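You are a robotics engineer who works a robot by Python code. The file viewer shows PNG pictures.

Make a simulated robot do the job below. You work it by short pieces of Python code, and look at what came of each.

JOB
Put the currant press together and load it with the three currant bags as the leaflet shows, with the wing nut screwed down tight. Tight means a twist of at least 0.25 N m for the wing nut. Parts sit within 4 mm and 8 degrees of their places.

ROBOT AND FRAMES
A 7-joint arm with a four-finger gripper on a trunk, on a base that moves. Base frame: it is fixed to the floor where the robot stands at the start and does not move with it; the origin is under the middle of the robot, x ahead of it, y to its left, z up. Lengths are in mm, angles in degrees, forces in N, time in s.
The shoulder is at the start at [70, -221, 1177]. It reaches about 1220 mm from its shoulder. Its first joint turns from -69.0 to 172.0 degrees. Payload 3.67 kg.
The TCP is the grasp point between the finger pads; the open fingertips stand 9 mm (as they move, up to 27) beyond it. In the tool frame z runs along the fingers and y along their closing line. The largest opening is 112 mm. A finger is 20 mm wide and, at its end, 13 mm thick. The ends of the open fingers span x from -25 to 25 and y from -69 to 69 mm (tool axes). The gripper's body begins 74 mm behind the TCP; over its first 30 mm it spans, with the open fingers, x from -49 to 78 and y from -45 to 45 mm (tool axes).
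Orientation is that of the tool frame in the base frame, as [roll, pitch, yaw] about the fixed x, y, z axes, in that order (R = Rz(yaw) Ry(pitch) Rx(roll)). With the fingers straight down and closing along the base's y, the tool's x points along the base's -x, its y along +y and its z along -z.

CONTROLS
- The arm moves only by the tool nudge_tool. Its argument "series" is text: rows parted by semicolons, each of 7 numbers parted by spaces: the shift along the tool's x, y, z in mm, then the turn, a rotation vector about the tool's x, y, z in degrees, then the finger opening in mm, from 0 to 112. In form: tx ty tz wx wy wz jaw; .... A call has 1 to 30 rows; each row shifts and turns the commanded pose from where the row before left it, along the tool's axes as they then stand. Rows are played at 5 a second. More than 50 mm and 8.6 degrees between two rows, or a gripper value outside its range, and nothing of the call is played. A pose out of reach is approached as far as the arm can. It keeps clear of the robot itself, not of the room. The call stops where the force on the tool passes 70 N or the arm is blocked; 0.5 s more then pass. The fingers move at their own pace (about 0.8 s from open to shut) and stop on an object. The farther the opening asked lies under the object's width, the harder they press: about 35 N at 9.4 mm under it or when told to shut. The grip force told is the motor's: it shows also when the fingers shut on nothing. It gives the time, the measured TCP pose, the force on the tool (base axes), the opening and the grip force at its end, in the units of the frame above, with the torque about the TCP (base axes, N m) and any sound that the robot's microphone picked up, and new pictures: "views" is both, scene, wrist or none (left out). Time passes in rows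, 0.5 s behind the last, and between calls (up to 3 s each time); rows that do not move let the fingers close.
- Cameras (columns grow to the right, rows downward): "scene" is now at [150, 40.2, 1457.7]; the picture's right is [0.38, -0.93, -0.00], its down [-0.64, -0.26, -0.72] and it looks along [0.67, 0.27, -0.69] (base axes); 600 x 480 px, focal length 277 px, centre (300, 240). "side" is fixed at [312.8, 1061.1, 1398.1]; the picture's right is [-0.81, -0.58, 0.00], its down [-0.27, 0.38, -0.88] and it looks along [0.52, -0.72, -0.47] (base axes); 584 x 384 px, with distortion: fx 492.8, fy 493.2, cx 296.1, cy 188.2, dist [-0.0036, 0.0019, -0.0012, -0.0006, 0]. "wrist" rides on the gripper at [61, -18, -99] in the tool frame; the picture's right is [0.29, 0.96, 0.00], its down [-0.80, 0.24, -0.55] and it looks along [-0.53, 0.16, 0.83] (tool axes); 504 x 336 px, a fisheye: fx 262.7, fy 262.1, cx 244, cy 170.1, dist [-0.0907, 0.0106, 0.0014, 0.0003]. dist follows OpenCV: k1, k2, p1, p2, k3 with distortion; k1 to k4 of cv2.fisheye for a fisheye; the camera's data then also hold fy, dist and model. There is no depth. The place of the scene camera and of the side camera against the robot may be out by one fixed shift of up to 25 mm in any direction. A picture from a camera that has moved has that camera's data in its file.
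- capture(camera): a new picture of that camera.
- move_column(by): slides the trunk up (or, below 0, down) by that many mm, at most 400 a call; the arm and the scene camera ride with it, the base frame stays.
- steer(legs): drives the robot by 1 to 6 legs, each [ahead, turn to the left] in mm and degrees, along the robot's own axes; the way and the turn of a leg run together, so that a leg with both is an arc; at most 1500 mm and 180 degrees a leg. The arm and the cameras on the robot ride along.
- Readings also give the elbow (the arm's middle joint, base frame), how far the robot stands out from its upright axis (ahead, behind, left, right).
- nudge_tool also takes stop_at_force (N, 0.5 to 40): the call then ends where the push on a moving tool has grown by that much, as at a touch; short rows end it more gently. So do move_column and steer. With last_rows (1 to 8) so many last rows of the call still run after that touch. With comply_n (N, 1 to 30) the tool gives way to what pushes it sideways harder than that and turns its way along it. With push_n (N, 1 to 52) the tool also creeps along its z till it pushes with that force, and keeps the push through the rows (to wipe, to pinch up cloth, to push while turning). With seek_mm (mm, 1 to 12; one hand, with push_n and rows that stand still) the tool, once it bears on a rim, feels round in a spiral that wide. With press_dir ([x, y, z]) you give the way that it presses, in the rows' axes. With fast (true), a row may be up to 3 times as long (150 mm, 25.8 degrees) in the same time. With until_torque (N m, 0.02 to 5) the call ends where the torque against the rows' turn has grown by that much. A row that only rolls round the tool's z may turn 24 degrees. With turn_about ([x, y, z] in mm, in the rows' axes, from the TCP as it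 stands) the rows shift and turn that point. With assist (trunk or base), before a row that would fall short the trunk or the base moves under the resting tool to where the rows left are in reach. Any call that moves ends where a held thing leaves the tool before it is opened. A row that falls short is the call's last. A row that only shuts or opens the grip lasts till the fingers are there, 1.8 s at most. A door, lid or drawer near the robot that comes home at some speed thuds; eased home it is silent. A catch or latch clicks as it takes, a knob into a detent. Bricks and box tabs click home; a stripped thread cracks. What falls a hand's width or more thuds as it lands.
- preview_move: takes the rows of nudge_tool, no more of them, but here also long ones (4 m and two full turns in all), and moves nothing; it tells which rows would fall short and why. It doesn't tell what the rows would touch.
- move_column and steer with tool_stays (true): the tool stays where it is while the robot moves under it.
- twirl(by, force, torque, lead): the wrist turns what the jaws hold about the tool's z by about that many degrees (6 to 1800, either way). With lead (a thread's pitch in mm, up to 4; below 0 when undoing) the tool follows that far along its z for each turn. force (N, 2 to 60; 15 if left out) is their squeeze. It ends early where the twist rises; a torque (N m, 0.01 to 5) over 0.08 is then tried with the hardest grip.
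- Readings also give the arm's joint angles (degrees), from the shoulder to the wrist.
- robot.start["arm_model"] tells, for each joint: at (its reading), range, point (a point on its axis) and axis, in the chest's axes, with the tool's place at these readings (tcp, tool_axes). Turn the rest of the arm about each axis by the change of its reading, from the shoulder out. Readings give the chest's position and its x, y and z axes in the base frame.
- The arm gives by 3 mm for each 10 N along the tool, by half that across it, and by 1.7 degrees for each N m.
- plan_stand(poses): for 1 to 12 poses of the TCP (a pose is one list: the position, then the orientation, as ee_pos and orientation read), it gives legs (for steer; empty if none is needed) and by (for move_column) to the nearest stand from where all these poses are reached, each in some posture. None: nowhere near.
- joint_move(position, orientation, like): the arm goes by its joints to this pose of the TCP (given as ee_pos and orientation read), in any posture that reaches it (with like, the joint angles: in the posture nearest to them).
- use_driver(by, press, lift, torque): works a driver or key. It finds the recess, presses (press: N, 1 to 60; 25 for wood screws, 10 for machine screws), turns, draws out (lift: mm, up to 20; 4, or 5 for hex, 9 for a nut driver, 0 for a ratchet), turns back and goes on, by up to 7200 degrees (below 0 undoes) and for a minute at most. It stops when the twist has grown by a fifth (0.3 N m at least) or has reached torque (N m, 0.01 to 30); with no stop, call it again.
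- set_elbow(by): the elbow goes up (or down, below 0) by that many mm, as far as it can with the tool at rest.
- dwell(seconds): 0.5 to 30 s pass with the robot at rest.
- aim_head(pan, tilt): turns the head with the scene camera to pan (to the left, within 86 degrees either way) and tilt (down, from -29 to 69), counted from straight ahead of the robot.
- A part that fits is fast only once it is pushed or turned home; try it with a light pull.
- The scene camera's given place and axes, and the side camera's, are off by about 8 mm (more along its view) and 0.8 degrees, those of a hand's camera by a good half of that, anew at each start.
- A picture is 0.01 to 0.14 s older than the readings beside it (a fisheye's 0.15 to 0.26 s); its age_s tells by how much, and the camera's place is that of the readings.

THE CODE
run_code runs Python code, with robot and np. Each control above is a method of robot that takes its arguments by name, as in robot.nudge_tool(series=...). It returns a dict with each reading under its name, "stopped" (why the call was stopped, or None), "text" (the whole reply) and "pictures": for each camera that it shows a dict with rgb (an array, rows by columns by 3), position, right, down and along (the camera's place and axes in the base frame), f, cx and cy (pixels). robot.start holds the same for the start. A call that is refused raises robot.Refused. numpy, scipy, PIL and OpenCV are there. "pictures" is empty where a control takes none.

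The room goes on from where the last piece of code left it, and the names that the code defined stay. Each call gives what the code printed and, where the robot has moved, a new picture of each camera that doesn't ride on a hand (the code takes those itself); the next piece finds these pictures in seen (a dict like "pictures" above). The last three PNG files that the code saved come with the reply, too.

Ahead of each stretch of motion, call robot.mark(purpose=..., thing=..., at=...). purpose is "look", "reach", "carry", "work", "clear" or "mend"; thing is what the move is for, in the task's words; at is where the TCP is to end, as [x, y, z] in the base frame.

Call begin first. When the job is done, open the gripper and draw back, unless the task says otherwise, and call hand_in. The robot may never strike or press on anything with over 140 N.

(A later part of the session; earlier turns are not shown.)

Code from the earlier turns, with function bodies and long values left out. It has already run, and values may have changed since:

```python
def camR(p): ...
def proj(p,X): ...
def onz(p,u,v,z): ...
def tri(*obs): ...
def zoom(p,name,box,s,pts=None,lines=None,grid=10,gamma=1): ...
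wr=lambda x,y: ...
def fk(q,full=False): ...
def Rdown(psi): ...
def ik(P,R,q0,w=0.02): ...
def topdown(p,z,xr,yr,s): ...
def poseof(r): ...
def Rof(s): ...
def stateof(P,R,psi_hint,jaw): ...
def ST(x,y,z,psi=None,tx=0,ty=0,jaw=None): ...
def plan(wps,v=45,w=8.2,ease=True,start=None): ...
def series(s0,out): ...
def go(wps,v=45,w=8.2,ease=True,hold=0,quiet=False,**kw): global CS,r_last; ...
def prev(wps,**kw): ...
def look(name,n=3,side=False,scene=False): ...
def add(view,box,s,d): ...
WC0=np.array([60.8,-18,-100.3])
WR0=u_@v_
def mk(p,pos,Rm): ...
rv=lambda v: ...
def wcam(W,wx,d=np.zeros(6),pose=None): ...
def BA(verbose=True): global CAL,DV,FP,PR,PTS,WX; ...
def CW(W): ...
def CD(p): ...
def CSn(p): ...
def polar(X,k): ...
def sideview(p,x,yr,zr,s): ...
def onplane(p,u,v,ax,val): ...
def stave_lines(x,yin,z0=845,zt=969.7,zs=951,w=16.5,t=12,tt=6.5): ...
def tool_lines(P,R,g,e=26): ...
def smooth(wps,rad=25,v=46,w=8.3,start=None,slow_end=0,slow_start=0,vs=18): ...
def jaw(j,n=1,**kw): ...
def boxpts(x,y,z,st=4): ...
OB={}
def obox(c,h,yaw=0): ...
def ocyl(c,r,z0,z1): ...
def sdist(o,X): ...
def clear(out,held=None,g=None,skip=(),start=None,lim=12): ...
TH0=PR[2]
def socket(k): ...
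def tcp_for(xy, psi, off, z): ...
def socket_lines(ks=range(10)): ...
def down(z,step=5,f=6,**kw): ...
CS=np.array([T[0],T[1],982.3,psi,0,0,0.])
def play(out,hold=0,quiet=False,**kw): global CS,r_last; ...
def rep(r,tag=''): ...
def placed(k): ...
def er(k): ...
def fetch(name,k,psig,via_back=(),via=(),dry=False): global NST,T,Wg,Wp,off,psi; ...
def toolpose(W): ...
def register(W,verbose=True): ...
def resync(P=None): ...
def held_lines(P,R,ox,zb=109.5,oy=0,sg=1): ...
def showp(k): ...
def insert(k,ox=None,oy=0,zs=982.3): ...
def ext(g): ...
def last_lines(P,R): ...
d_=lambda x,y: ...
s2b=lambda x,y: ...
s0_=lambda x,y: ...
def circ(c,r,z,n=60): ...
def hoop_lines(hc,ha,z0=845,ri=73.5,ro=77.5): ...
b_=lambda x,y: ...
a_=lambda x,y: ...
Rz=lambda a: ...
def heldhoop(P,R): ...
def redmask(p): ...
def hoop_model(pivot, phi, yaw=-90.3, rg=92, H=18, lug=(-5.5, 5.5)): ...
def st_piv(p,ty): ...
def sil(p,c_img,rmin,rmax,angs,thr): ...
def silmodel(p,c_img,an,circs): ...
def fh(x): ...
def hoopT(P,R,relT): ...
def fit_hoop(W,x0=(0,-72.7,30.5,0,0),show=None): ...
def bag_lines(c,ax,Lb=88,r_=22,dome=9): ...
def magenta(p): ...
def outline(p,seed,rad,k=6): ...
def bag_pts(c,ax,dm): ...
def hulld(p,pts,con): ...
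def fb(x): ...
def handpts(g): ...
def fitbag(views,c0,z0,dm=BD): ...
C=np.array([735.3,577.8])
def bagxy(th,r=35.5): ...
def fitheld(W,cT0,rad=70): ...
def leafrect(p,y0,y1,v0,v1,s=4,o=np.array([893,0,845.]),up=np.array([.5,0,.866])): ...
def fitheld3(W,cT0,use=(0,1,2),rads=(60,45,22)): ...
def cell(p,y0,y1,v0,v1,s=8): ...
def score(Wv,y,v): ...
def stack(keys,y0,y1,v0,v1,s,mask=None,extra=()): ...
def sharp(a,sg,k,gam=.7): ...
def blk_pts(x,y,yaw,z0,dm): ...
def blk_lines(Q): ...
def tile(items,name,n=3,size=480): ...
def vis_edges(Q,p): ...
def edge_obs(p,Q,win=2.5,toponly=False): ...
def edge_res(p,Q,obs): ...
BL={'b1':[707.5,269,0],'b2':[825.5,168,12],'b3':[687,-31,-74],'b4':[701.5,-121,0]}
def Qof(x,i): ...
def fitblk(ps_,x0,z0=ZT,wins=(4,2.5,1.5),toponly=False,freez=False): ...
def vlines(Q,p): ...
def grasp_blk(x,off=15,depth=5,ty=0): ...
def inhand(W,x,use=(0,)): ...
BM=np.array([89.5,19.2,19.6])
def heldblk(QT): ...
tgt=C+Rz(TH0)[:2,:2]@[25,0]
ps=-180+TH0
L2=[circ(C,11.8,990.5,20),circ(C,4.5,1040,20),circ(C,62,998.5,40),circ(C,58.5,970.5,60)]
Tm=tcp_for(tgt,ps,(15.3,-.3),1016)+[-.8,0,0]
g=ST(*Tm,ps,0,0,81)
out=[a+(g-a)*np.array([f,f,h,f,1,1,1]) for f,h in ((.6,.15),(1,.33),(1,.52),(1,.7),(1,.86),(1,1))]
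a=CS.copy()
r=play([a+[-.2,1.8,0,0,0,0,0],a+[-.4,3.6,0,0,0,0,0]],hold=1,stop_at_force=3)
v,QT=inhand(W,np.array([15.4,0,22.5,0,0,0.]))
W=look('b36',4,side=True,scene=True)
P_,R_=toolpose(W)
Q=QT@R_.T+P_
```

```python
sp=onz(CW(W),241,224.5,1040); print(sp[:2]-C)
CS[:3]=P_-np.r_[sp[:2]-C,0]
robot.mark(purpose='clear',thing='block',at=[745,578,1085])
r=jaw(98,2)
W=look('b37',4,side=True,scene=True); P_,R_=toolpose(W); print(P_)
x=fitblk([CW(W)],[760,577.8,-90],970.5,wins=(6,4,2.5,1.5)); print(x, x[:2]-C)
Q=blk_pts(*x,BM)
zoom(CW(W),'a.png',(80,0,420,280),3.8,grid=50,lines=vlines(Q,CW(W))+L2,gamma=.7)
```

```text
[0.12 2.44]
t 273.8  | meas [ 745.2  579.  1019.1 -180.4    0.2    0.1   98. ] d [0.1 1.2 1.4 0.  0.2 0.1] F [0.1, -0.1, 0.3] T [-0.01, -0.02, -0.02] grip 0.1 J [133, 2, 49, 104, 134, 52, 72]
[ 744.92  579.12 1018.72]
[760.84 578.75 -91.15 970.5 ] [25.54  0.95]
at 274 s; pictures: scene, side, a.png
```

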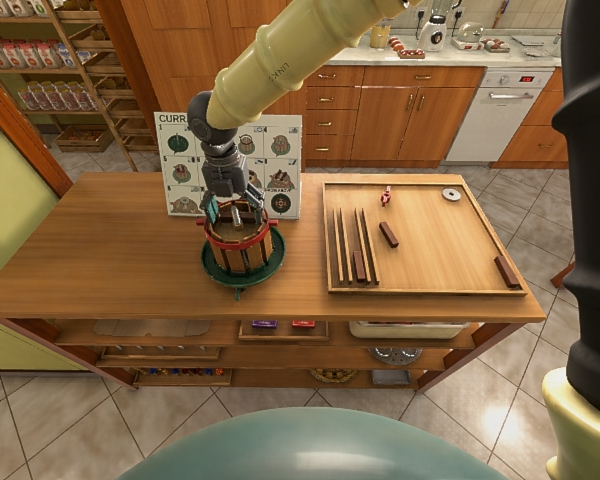

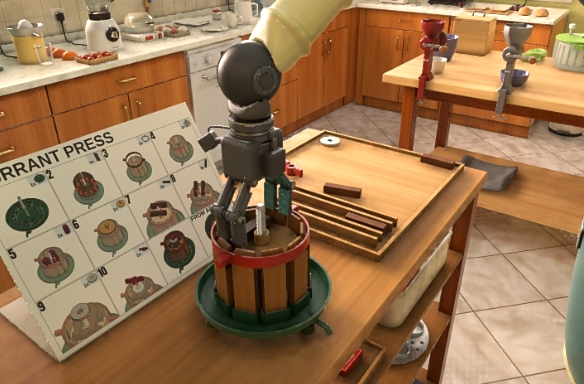

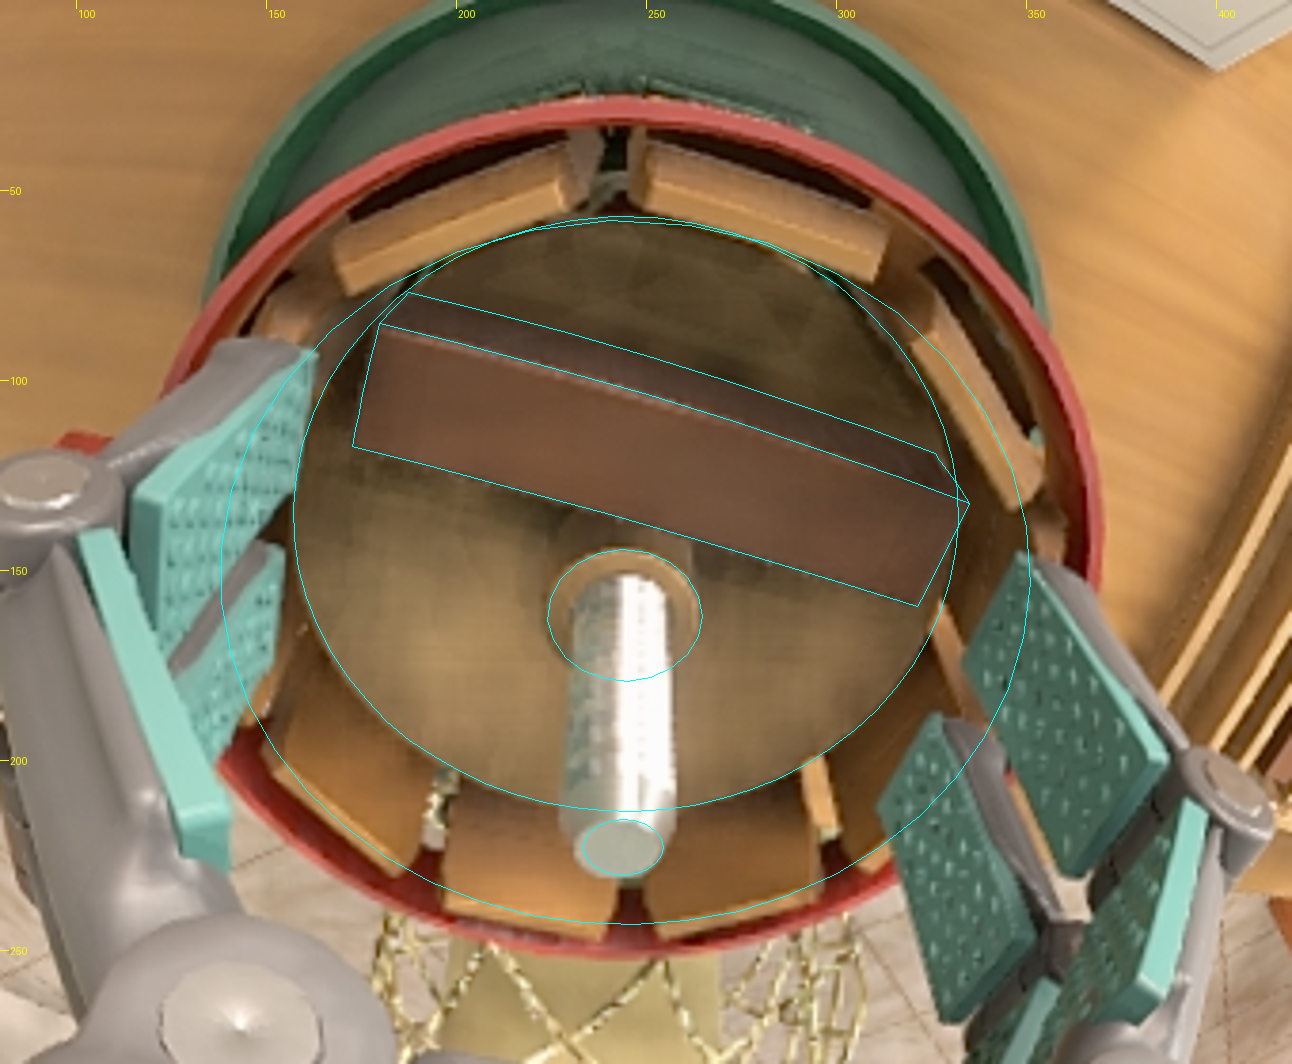

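```python
OB['B1']=obox([760.8,578.4,980.3],[45,9.6,9.8],-91)
CS[:3]=P_
g=BL['b2']; ps=g[2]-90; H=tcp_for(g[:2],ps,(15,0),900)
wps=[ST(P_[0],P_[1],1095,-180.4,0,0,98),ST(770,440,1085,-150,0,0,100),ST(H[0]-5,H[1]+25,960,ps-3,0,0,104),ST(*H,ps,0,0,104)]
out=smooth(wps,rad=24); m=clear(out,lim=12)
robot.mark(purpose='reach',thing='block',at=[H[0].round(),H[1].round(),878])
r=play(out,hold=1)
W=look('b20',4,side=True,scene=True); P_,R_=toolpose(W); print(P_)
x=fitblk([CW(W)],g); print(x, fitblk([CW(W)],g,freez=True))
zoom(CW(W),'a.png',(0,0,504,336),2.6,grid=50,lines=vlines(blk_pts(*x,BM),CW(W)))
```

```text
rows 17 close: {}
t 277.8  | meas [831.4 153.6 899.5 -75.2  -0.3  -0.  104.1] d [ 1.5  0.  -0.5 -0.1 -0.3 -0. ] F [-0.8, 0.2, 0.5] T [-0.02, -0.03, 0.03] grip 0.1 J [119, 48, 44, 110, 101, 62, -52]
[830.76 153.78 899.18]
[825.93 167.99  15.39 846.52] [826.04 167.75  15.41 845.77]
at 278 s; pictures: scene, side, a.png
```

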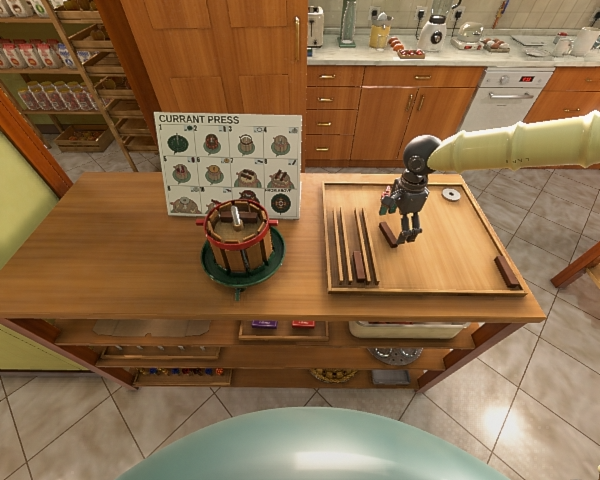

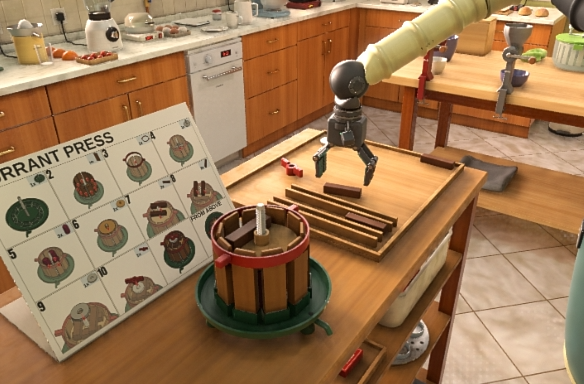

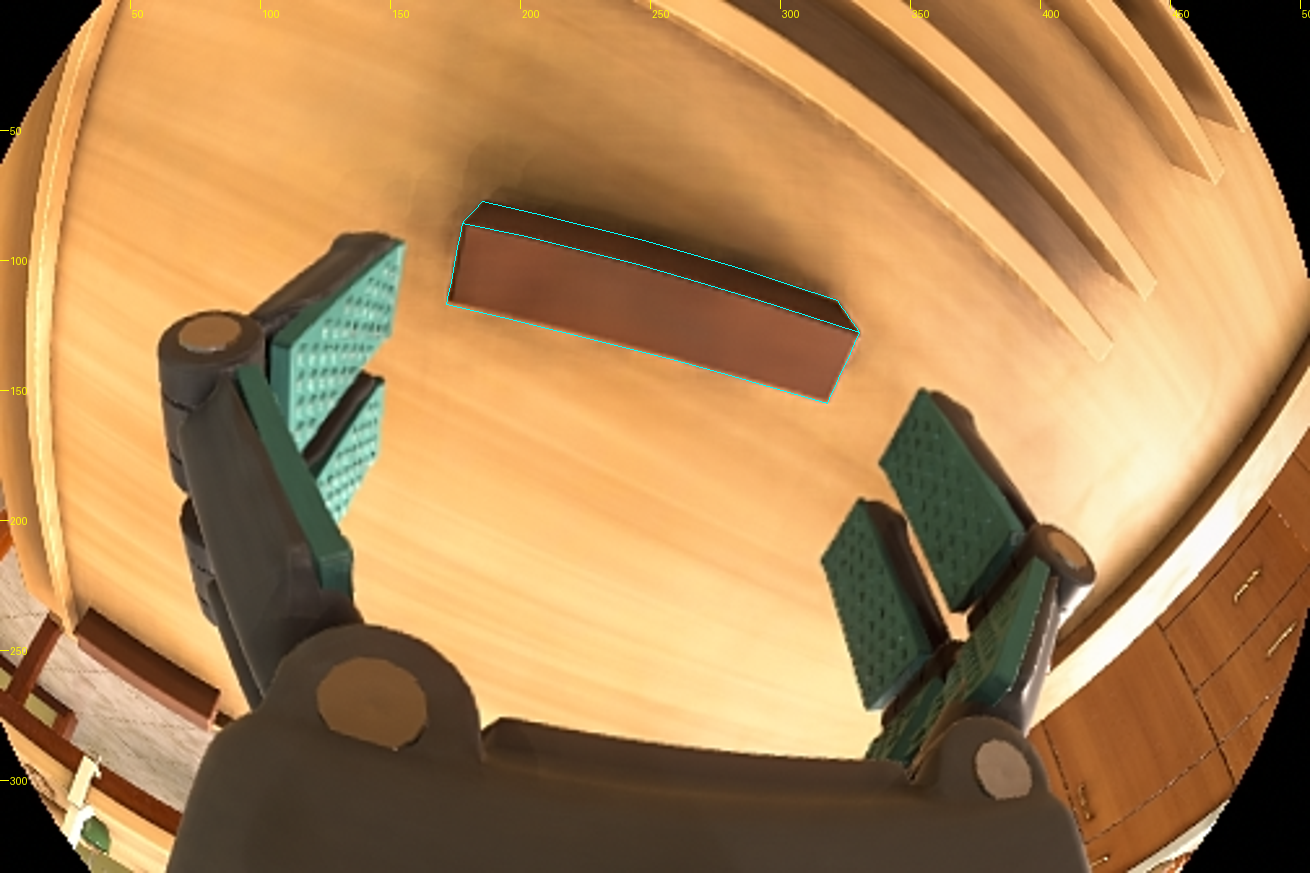

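```python
CS[:3]=P_; CS[3]=-75.2
r=grasp_blk(np.array([826,168,15.4,846.3]))
W=look('b21',3); P_,R_=toolpose(W); print(P_)
v0,QT=inhand(W,np.array([15,0,22.5,0,0,0.])); print(v0)
OB.pop('b2')
robot.mark(purpose='carry',thing='block',at=[726,578,1018])
r=play([CS+[0,0,10,0,0,0,0],CS+[-2,4,30,0,0,0,0]],hold=1)
W=look('b22',3); P_,R_=toolpose(W)
v,QT=inhand(W,np.array([15,0,22.5,0,0,0.])); print(v, P_-CS[:3])
zoom(CW(W),'b.png',(90,50,400,230),4,grid=50,lines=vlines(QT@R_.T+P_,CW(W)))
if not r['stopped'] and r['grip_width']>88 and abs(v[0]-15)<3 and abs(v[4])<6:
    CS[:3]=(CS[:3]+P_)/2
    tgt=C+Rz(TH0)[:2,:2]@[-25,0]; ps=TH0
    Tm=tcp_for(tgt,ps,(v[0],0),1040); print(Tm)
    wps=[ST(815,200,965,-68,0,0,81),ST(735,430,1092,-18,0,0,81),ST(Tm[0]-2,Tm[1]-2,1088,ps,0,0,81),ST(*Tm,ps,0,0,81)]
    out=smooth(wps,rad=20); m=clear(out,held=heldblk(QT),g=90,lim=15)
    assert m>5
    r=play(out,hold=1)
    W=look('b23',4,side=True,scene=True); P_,R_=toolpose(W); print(P_)
    v,QT=inhand(W,np.array([v[0],0,22.5,0,0,0.])); print(v)
    Q=QT@R_.T+P_; print('block',Q.mean(0)-np.r_[C,0],np.degrees(np.arctan2(*(Q[1]-Q[0])[1::-1])))
    zoom(CW(W),'a.png',(80,0,420,280),3.8,grid=50,lines=vlines(Q,CW(W))+L2)
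    zoom(CW(W),'c.png',(205,150,285,230),10,grid=10,lines=L2[:2])
```

```text
grasp [829.98 153.54 877.92] -74.6
t 279.4  | meas [829.5 153.9 878.  -74.7  -0.3   0.1  90.1] d [-0.1  0.4  0.1 -0.1 -0.3  0.1] F [-0.5, -0.7, 0.0] T [-0.01, 0.01, 0.01] grip 29.9 J [118, 48, 44, 110, 100, 61, -52]
[829.29 154.13 877.74]
[12.38  0.58 26.25 -0.72  2.63 -0.37]
t 280.5  | meas [827.5 156.4 906.4 -74.6  -0.2   0.1  90.1] d [-0.1 -1.1 -1.5 -0.  -0.2  0.1] F [0.0, -0.4, 0.1] T [0.01, 0.04, -0.01] grip 29.6 J [120, 48, 44, 111, 102, 63, -52]
[12.59  0.44 25.47 -0.75  2.56 -0.25] [-0.25 -1.07 -1.18]
[ 722.89  577.87 1040.  ]
rows 14 close: {('held', 'spindle'): (8.1, 13), ('held', 'S6'): (9.9, 13), ('held', 'S4'): (10.1, 13), ('held', 'S3'): (11.2, 13), ('held', 'S7'): (11.3, 13), ('held', 'hub'): (14.4, 13)}
t 284.0  | meas [ 719.8  579.2 1040.9   -0.3   -0.1   -0.2   90.1] d [-3.1  1.3  0.9  0.  -0.1 -0.2] F [-0.5, -0.1, -0.9] T [0.02, -0.01, 0.02] grip 30.1 J [118, 12, 69, 107, 114, 70, -93]
[ 720.32  579.31 1040.56]
[13.09  0.28 23.83 -0.64  2.73  0.01]
block [ -28.01    1.89 1016.7 ] 89.67673136142292
at 284 s; pictures: scene, side, b.png, a.png, c.png
```

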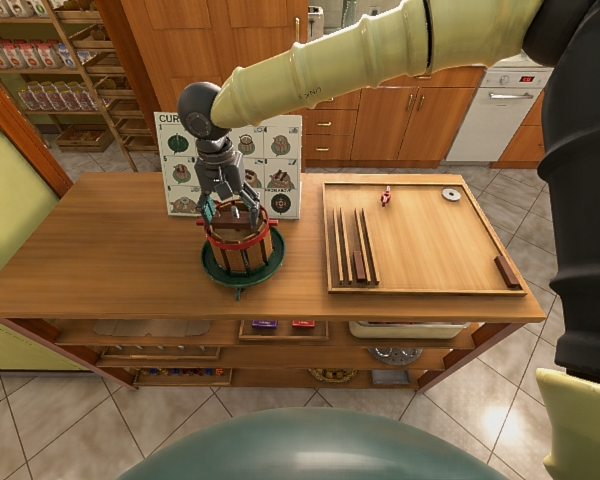

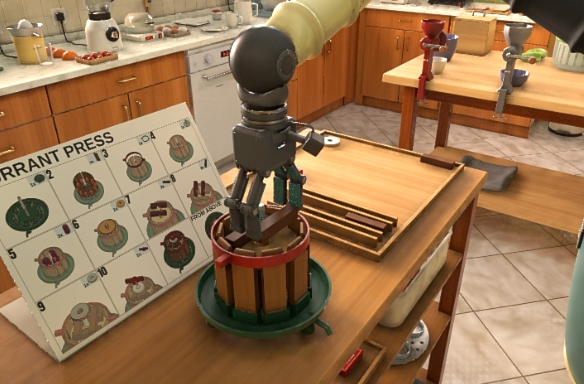

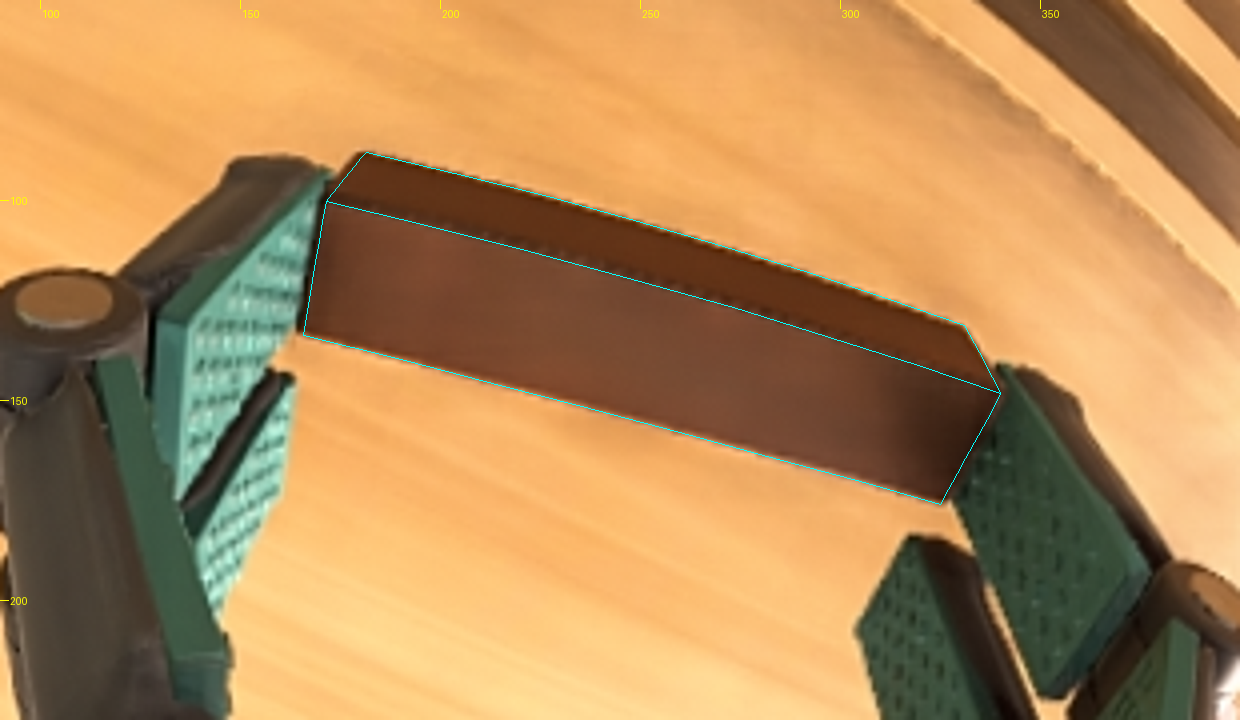

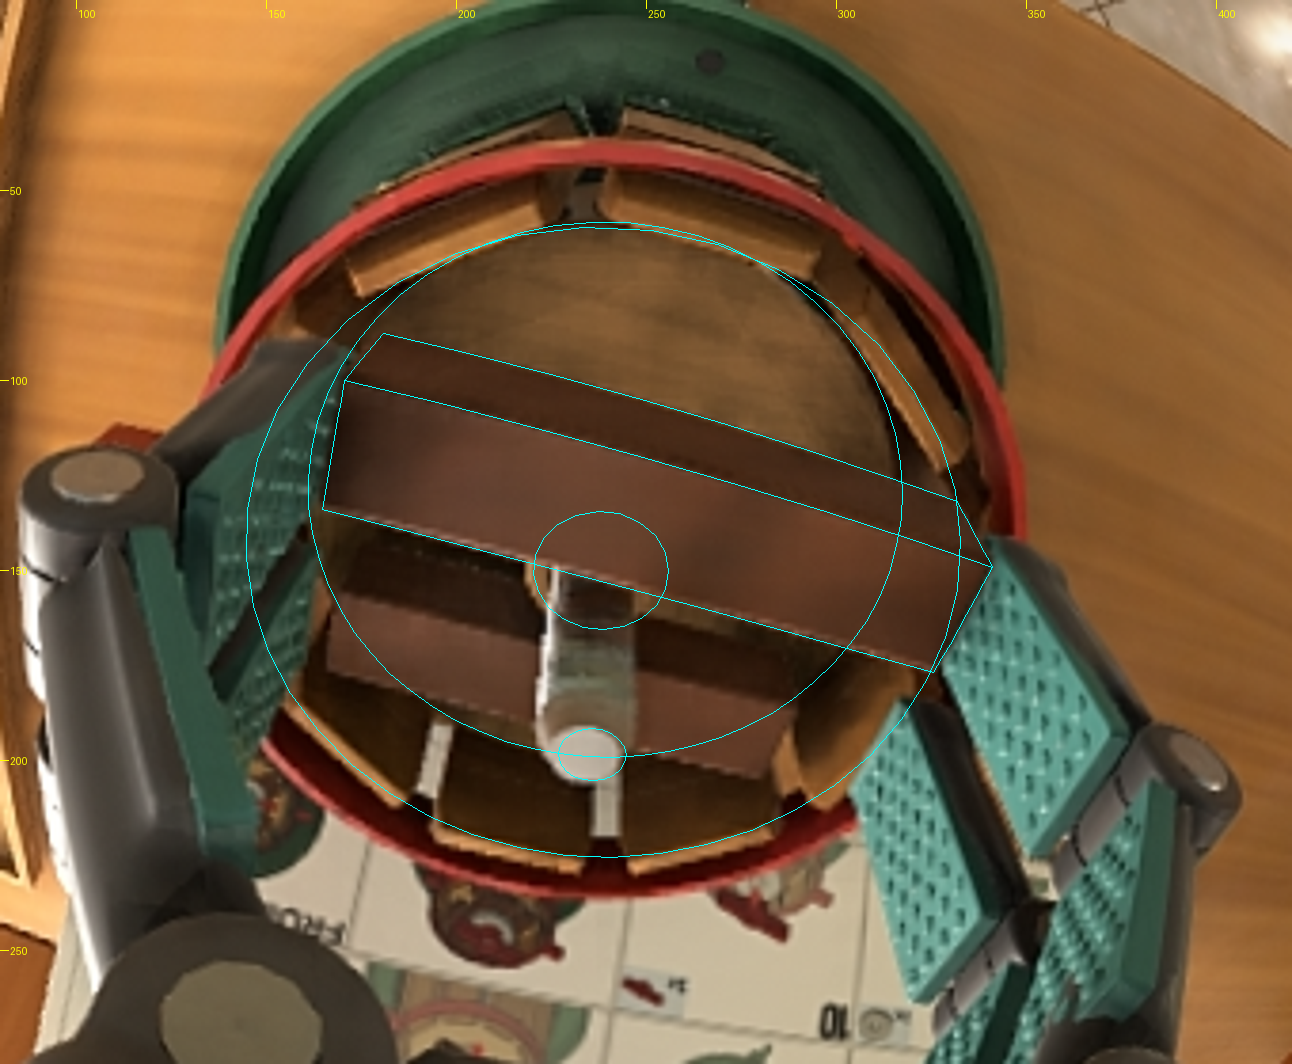

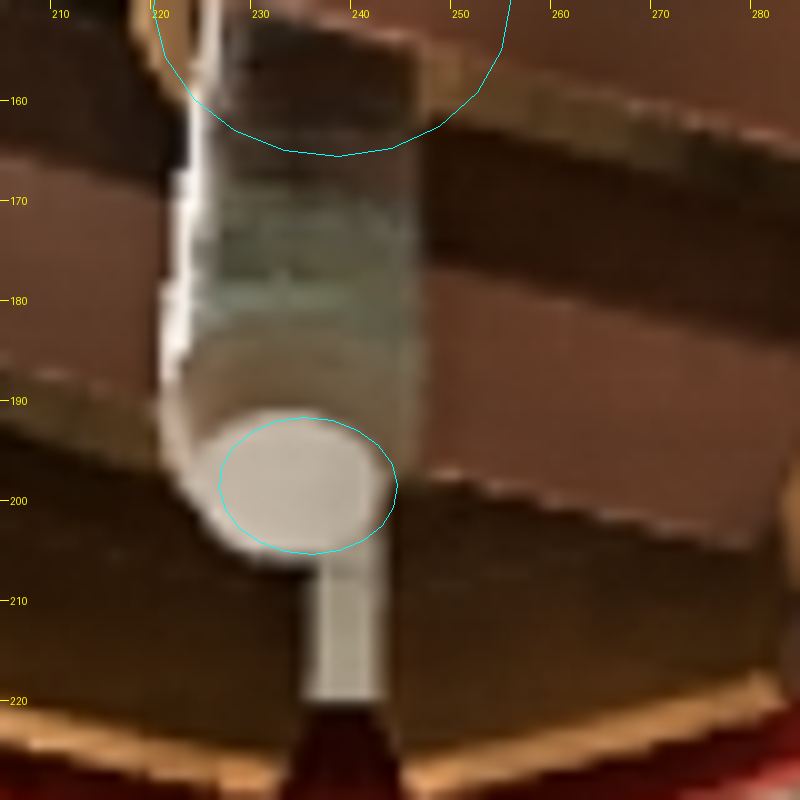

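```python
sp=onz(CW(W),233.8,198.3,1040); print(sp[:2]-C)
CS[:3]=P_-np.r_[sp[:2]-C,0]
Tm=tcp_for(tgt,ps,(13.1,0),1018.5)+[-.6,0,0]; print(CS,Tm)
robot.mark(purpose='carry',thing='block',at=[723,578,1018])
a=CS.copy(); g=ST(*Tm,ps,0,0,81)
out=[a+(g-a)*np.array([f,f,h,f,1,1,1]) for f,h in ((.7,.15),(1,.38),(1,.6),(1,.82),(1,1))]
r=play(out,hold=1,stop_at_force=3)
W=look('b24',4,side=True,scene=True); P_,R_=toolpose(W); print(P_)
v,QT=inhand(W,np.array([13.1,0,23.5,0,0,0.])); print(v)
Q=QT@R_.T+P_; print('block',Q.mean(0)-np.r_[C,0],np.degrees(np.arctan2(*(Q[1]-Q[0])[1::-1])))
zoom(CW(W),'a.png',(80,0,420,280),3.8,grid=50,lines=vlines(Q,CW(W))+L2)
zoom(CW(W),'c.png',(200,170,280,250),10,grid=10,lines=L2[:2])
```

```text
[ 0.   -1.05]
[ 720.32  580.36 1040.56   -0.3     0.      0.     81.  ] [ 722.8   577.86 1018.5 ]
t 285.3  | meas [ 724.1  575.5 1018.5   -0.3   -0.    -0.1   90.1] d [ 1.3 -2.4  0.   0.  -0.  -0.1] F [-0.5, -0.1, -0.2] T [-0.02, -0.01, 0.01] grip 30.0 J [117, 12, 68, 107, 112, 69, -93]
[ 724.31  575.44 1018.23]
[13.1   0.47 23.81 -0.65  2.7   0.03]
block [-24.05  -1.81 994.41] 89.67528723930518
at 285 s; pictures: scene, side, a.png, c.png
```

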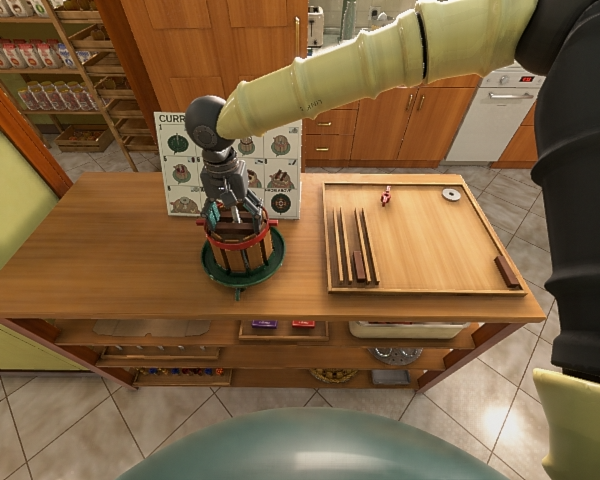

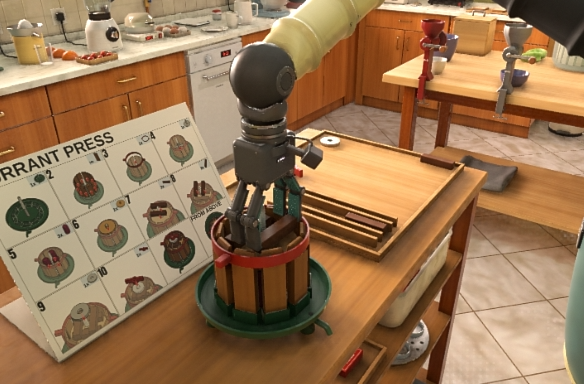

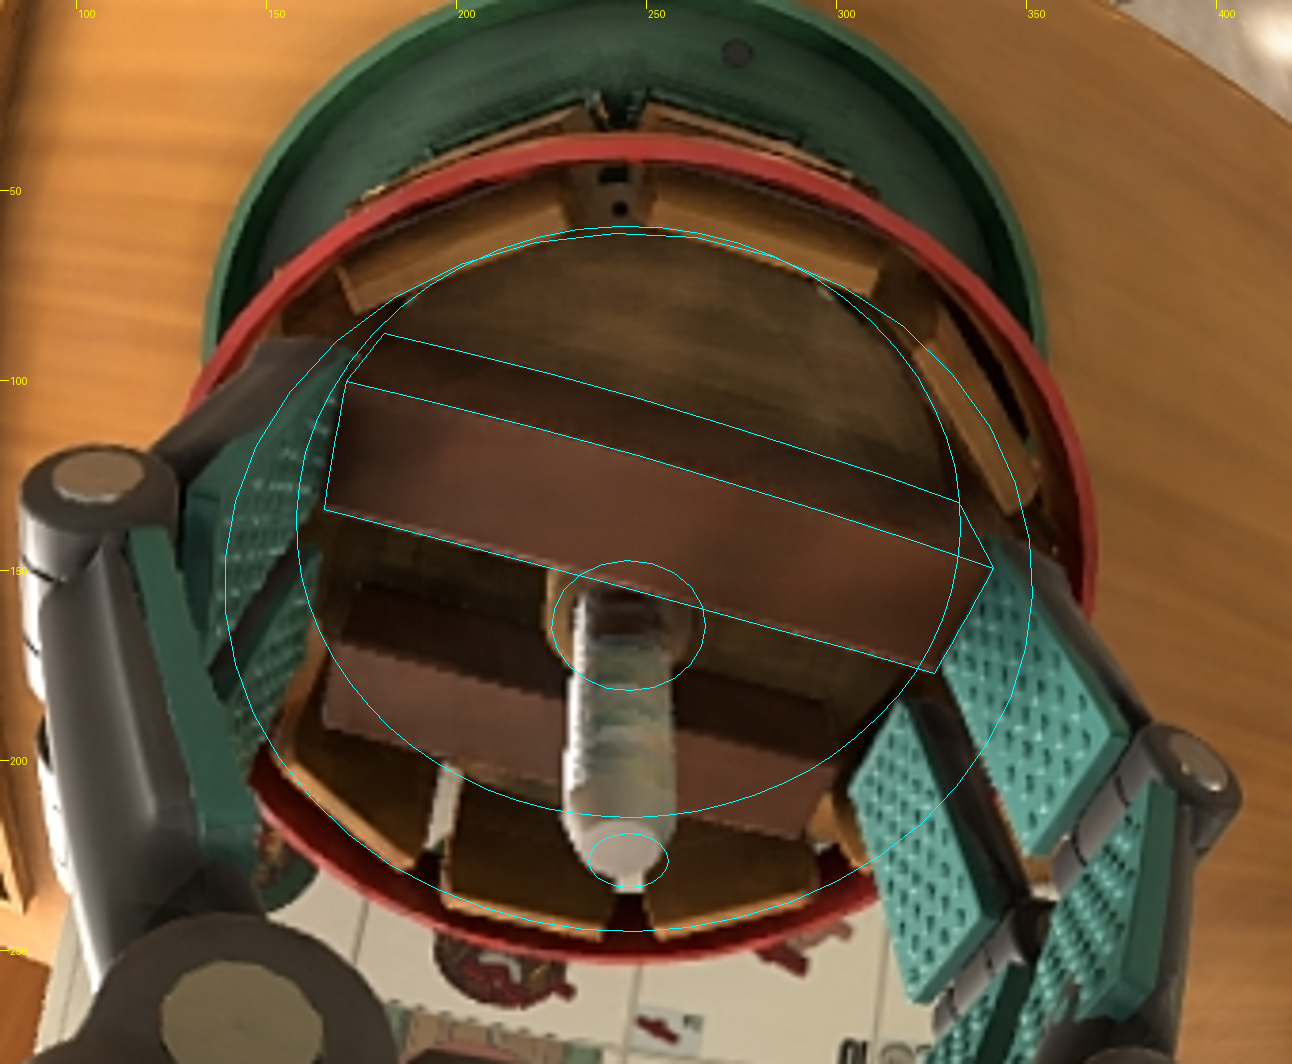

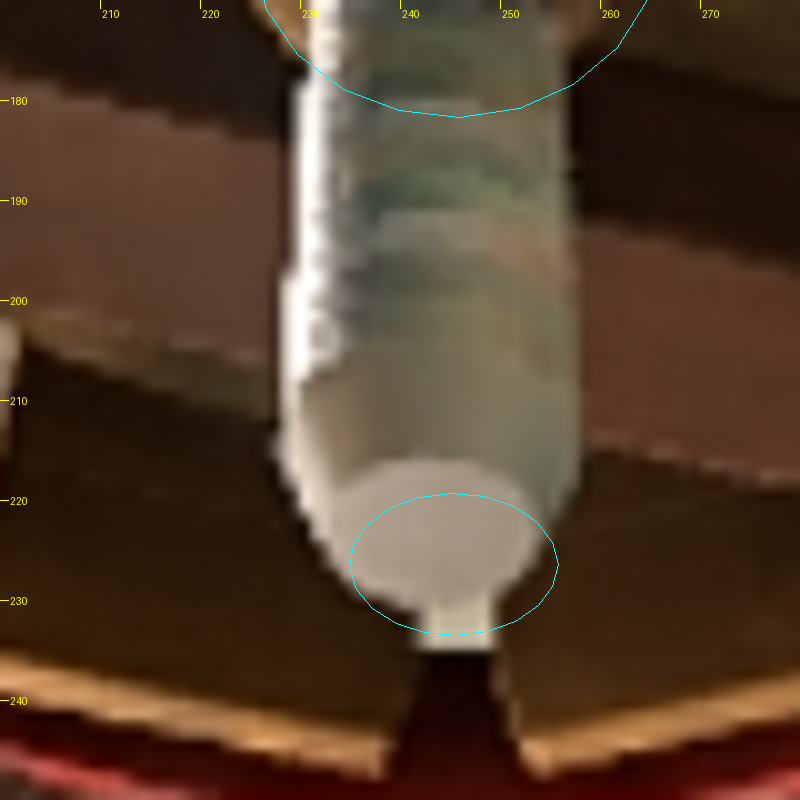

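```python
sp=onz(CW(W),243,223.2,1040); print(sp[:2]-C)
a=CS+[-1.4,.4,0,0,0,0,0]; b=a.copy(); b[6]=98
r=play([a,a,b,b])
robot.mark(purpose='clear',thing='block',at=[723,578,1085])
W=look('b25',4,side=True,scene=True); P_,R_=toolpose(W); print(P_)
x=fitblk([CW(W)],[710.5,577.8,90],970.5,wins=(6,4,2.5,1.5)); print(x, x[:2]-C)
x1=fitblk([CW(W)],[760.8,578.4,-91],970.5,wins=(4,2.5,1.5)); print(x1, x1[:2]-C)
zoom(CW(W),'a.png',(80,0,420,280),3.8,grid=50,lines=vlines(blk_pts(*x,BM),CW(W))+vlines(blk_pts(*x1,BM),CW(W))+L2,gamma=.7)
```

```text
[-1.77 -1.59]
t 286.4  | meas [ 724.5  576.3 1018.    -0.2   -0.    -0.2   97.9] d [ 3.1 -2.  -0.5  0.1 -0.  -0.2] F [0.5, 0.4, 0.6] T [-0.02, -0.01, -0.01] grip 0.1 J [117, 12, 68, 107, 112, 69, -92]
[ 723.84  575.95 1018.5 ]
[710.22 576.52  90.29 970.5 ] [-25.08  -1.28]
[763.31 578.24 -90.67 970.5 ] [28.01  0.44]
at 286 s; pictures: scene, side, a.png
```

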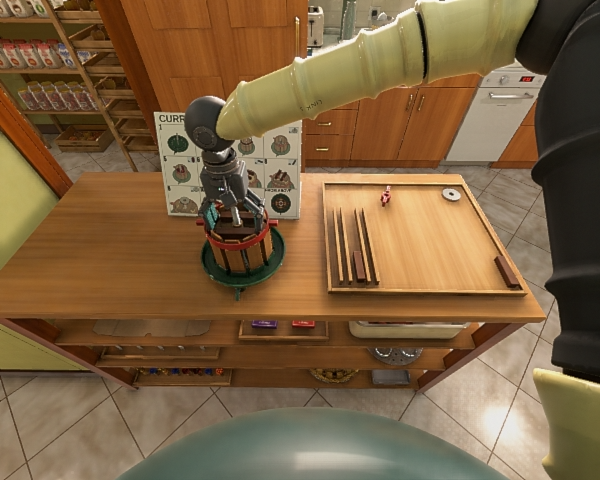

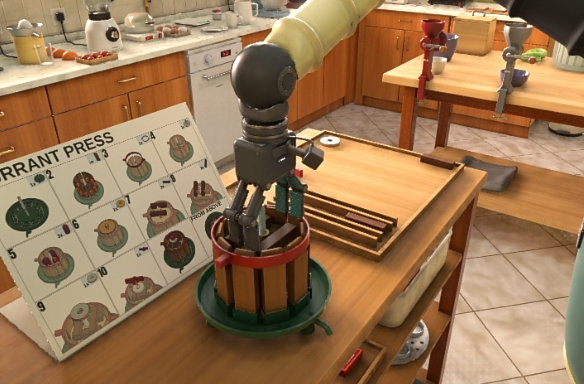

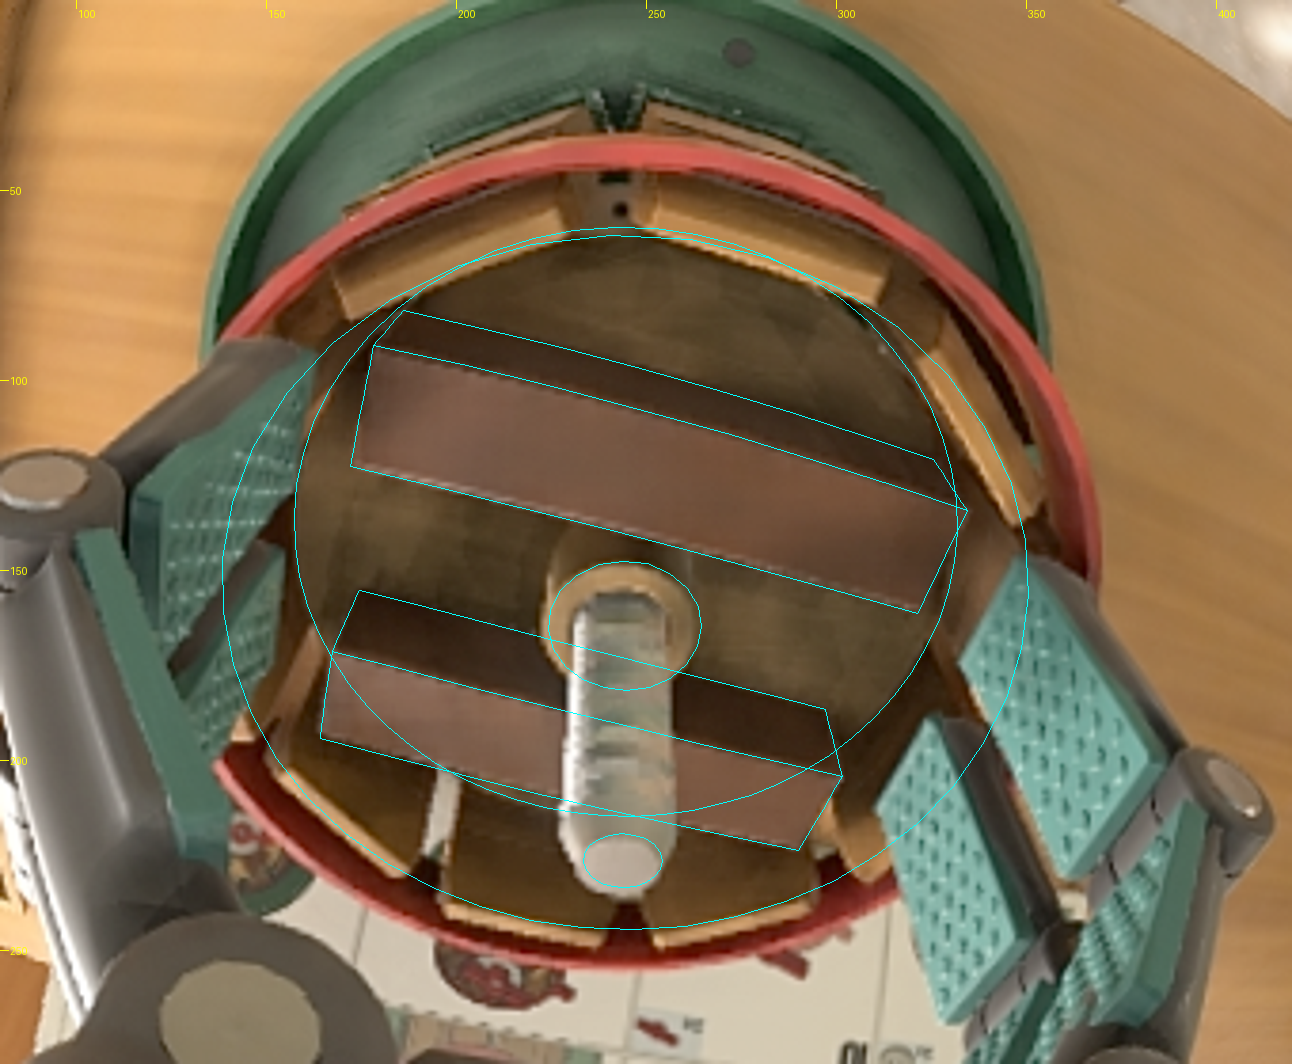

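```python
OB['B2']=obox([709.4,577,980.3],[45,9.6,9.8],90)
CS[:3]=P_+[-.8,.8,0]
g=BL['b4']; ps=g[2]-90; H=tcp_for(g[:2],ps,(15,0),900)
wps=[ST(CS[0],CS[1],1095,TH0,0,0,98),ST(722,440,1085,-20,0,0,100),ST(H[0],H[1]+30,955,ps+2,0,0,104),ST(*H,ps,0,0,104)]
out=smooth(wps,rad=24); m=clear(out,lim=12); print(prev(wps))
robot.mark(purpose='reach',thing='block',at=[H[0].round(),H[1].round(),877])
r=play(out,hold=1)
W=look('b40',4,side=True,scene=True); P_,R_=toolpose(W); print(P_)
x=fitblk([CW(W)],g); print(x, fitblk([CW(W)],g,freez=True))
zoom(CW(W),'a.png',(0,0,504,336),2.6,grid=50,lines=vlines(blk_pts(*x,BM),CW(W)))
sd=CD(W['side']); sc=CSn(W['scene'])
Qs=[blk_pts(C[0]+s*25,C[1],90,971,BM) for s in (1,-1)]
zoom(sd,'b.png',(205,185,325,290),9,grid=50,lines=sum([vlines(q,sd) for q in Qs],[]),gamma=.7)
```

```text
rows 20 close: {}
every row is in reach
t 291.6  | meas [ 705.5 -132.6  899.6  -91.7   -0.3   -0.2  103.6] d [ 4.2  0.6 -0.4 -0.1 -0.3 -0.2] F [0.3, -0.1, 0.3] T [-0.06, -0.01, 0.01] grip 0.0 J [138, 87, 33, 115, 88, 81, -60]
[ 704.23 -133.08  898.94]
[ 703.2  -119.55   -1.79  846.52] [ 702.93 -119.95   -1.74  845.33]
at 292 s; pictures: scene, side, a.png, b.png
```

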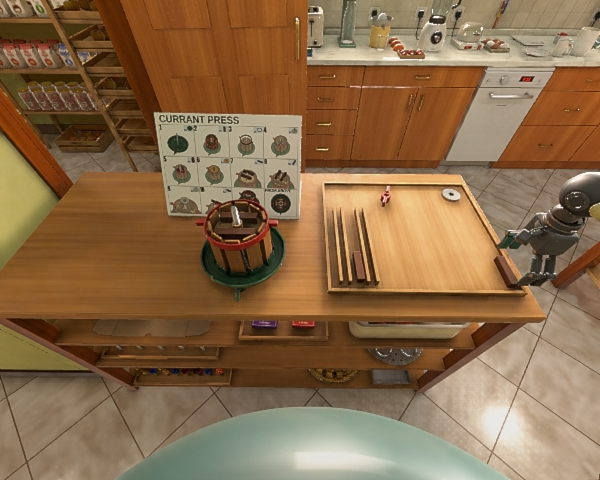

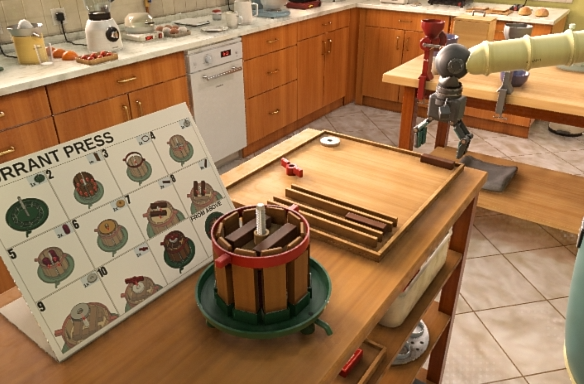

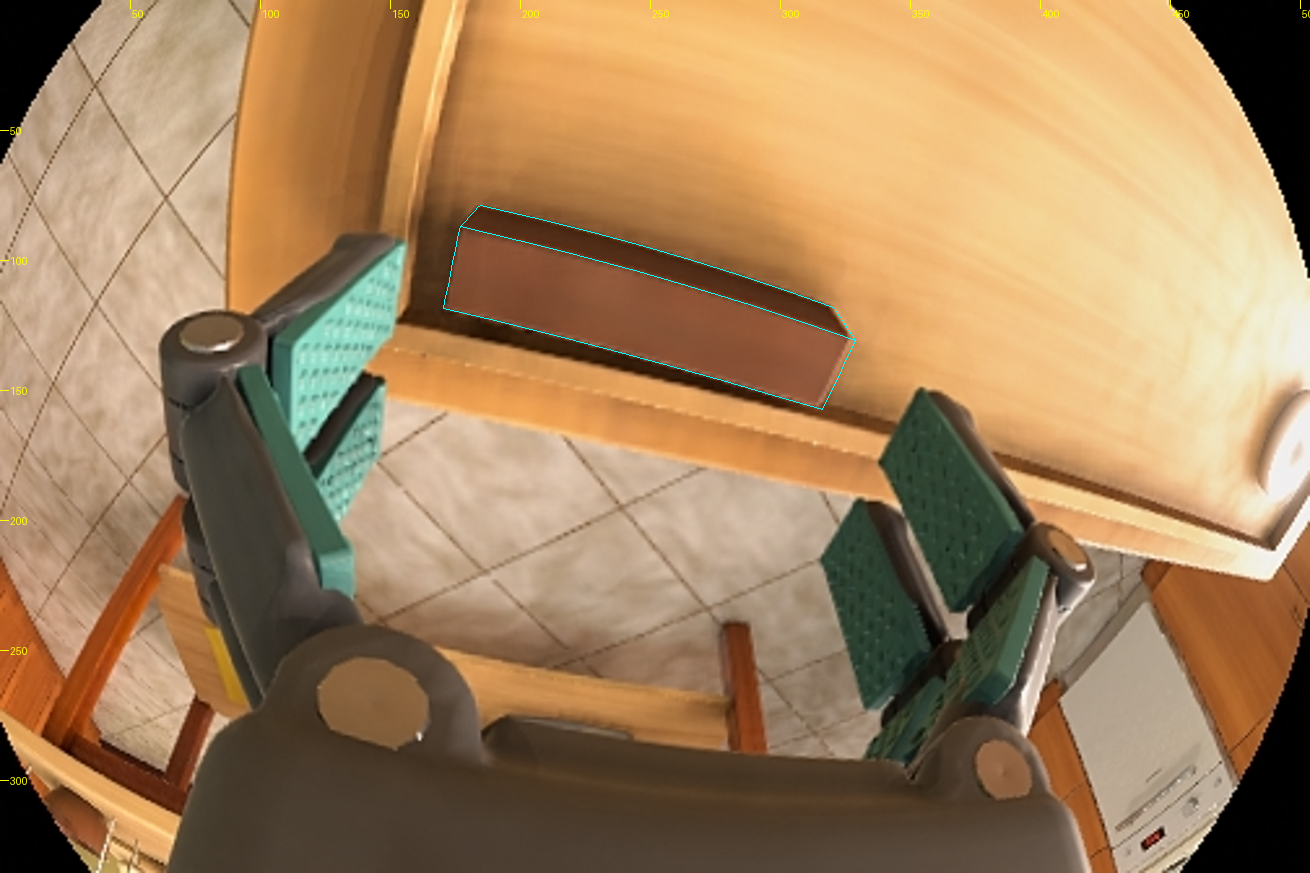

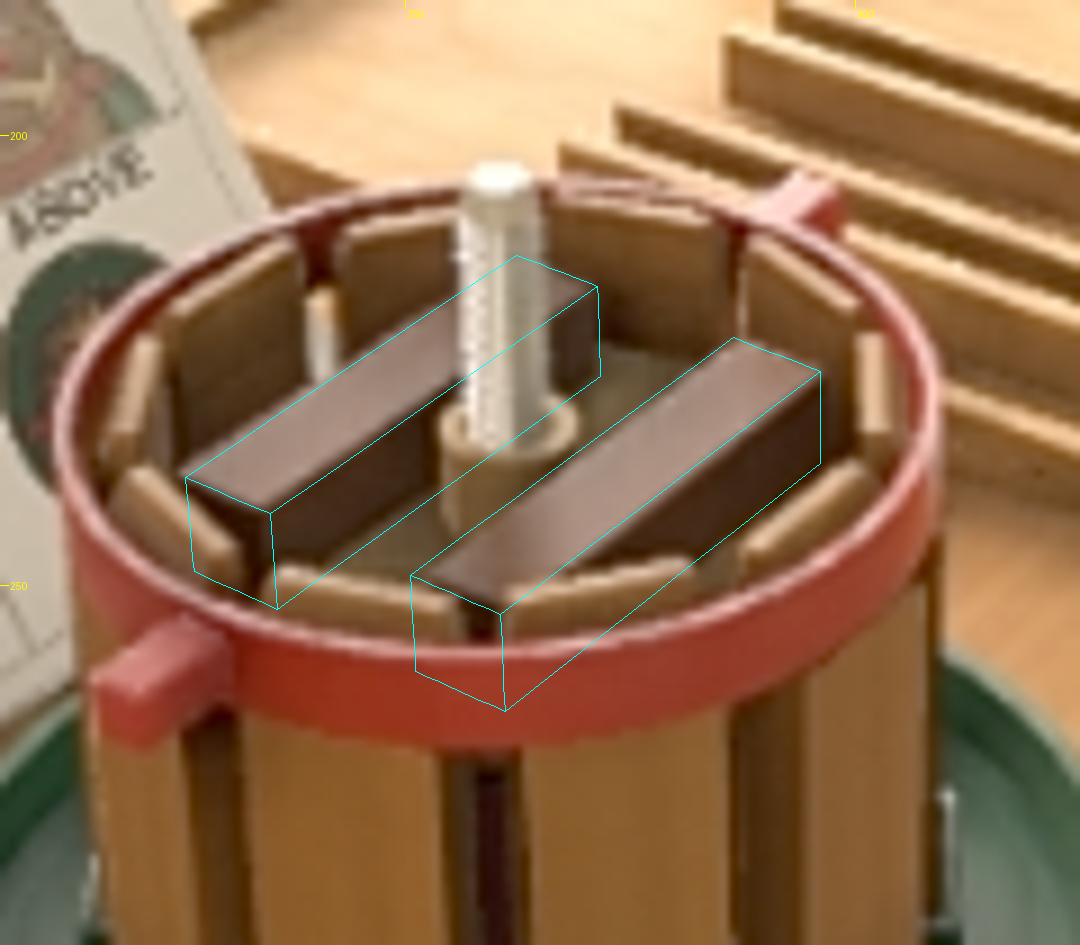

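```python
CS[:3]=P_; CS[3]=-91.7
r=grasp_blk(np.array([703,-119.7,-1.8,846]),depth=5.5)
W=look('b41',3); P_,R_=toolpose(W); print(P_)
OB.pop('b4')
robot.mark(purpose='carry',thing='block',at=[735,588,1023])
r=play([CS+[0,0,10,0,0,0,0],CS+[0,4,30,0,0,0,0]],hold=1)
W=look('b42',3); P_,R_=toolpose(W)
v,QT=inhand(W,np.array([15,0,22.5,0,0,0.])); print(v, P_-CS[:3])
if not r['stopped'] and r['grip_width']>88 and abs(v[0]-15)<3.5 and abs(v[4])<6:
    CS[:3]=(CS[:3]+P_)/2
    tgt=C+Rz(TH0)[:2,:2]@[0,25]; ps=TH0-90
    Tm=tcp_for(tgt,ps,(v[0],0),1040); print(Tm)
    wps=[ST(706,-90,965,-91.5,0,0,81),ST(732,430,1098,ps,0,0,81),ST(Tm[0]+1,Tm[1]+4,1103,ps,0,0,81),ST(Tm[0]+2,Tm[1],Tm[2],ps,0,0,81)]
    out=smooth(wps,rad=18); m=clear(out,held=heldblk(QT),g=90,lim=15)
    assert m>5
    r=play(out,hold=1)
    W=look('b43',4,side=True,scene=True); P_,R_=toolpose(W); print(P_)
    v,QT=inhand(W,np.array([v[0],0,22.5,0,0,0.])); print(v)
    Q=QT@R_.T+P_; print('block',Q.mean(0)-np.r_[C,0],np.degrees(np.arctan2(*(Q[1]-Q[0])[1::-1])))
    zoom(CW(W),'a.png',(80,0,420,280),3.8,grid=50,lines=vlines(Q,CW(W))+L2+sum([vlines(q,CW(W)) for q in Qs],[]))
    zoom(CW(W),'c.png',(205,150,285,230),10,grid=10,lines=L2[:2])
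```

```text
grasp [ 702.53 -134.69  877.12] -91.8
t 293.5  | meas [ 702.5 -135.2  877.9  -91.5   -0.3    0.1   90. ] d [ 0.4 -0.5  0.8  0.3 -0.3  0.1] F [-0.8, 0.6, 0.9] T [0.05, -0.08, 0.03] grip 28.0 J [137, 87, 32, 115, 87, 79, -60]
[ 701.94 -135.03  877.49]
t 294.3  | meas [ 702.7 -134.   907.5  -91.6   -0.3   -0.    90. ] d [ 0.6 -3.3  0.4  0.2 -0.3 -0. ] F [-1.5, 0.7, -0.4] T [-0.02, -0.03, 0.01] grip 27.6 J [139, 88, 34, 115, 88, 82, -60]
[15.01 -0.13 22.85  0.04 -0.41 -0.21] [-0.01 -2.74 -0.2 ]
[ 735.35  587.79 1040.  ]
rows 20 close: {('held', 'spindle'): (8.1, 19), ('held', 'S1'): (9.6, 19), ('held', 'S4'): (11.3, 19)}
t 298.9  | meas [ 733.6  589.  1041.2  -90.3   -0.1    0.2   90. ] d [-3.8  1.2  1.2  0.  -0.1  0.2] F [0.2, -1.3, 0.0] T [-0.03, -0.02, -0.01] grip 27.6 J [123, 9, 63, 105, 120, 65, -7]
[ 732.87  588.46 1041.06]
[14.92 -0.49 22.69 -1.28  2.58 -0.89]
block [  -2.82   25.62 1018.4 ] 0.5607102465073007
at 299 s; pictures: scene, side, a.png, c.png
```

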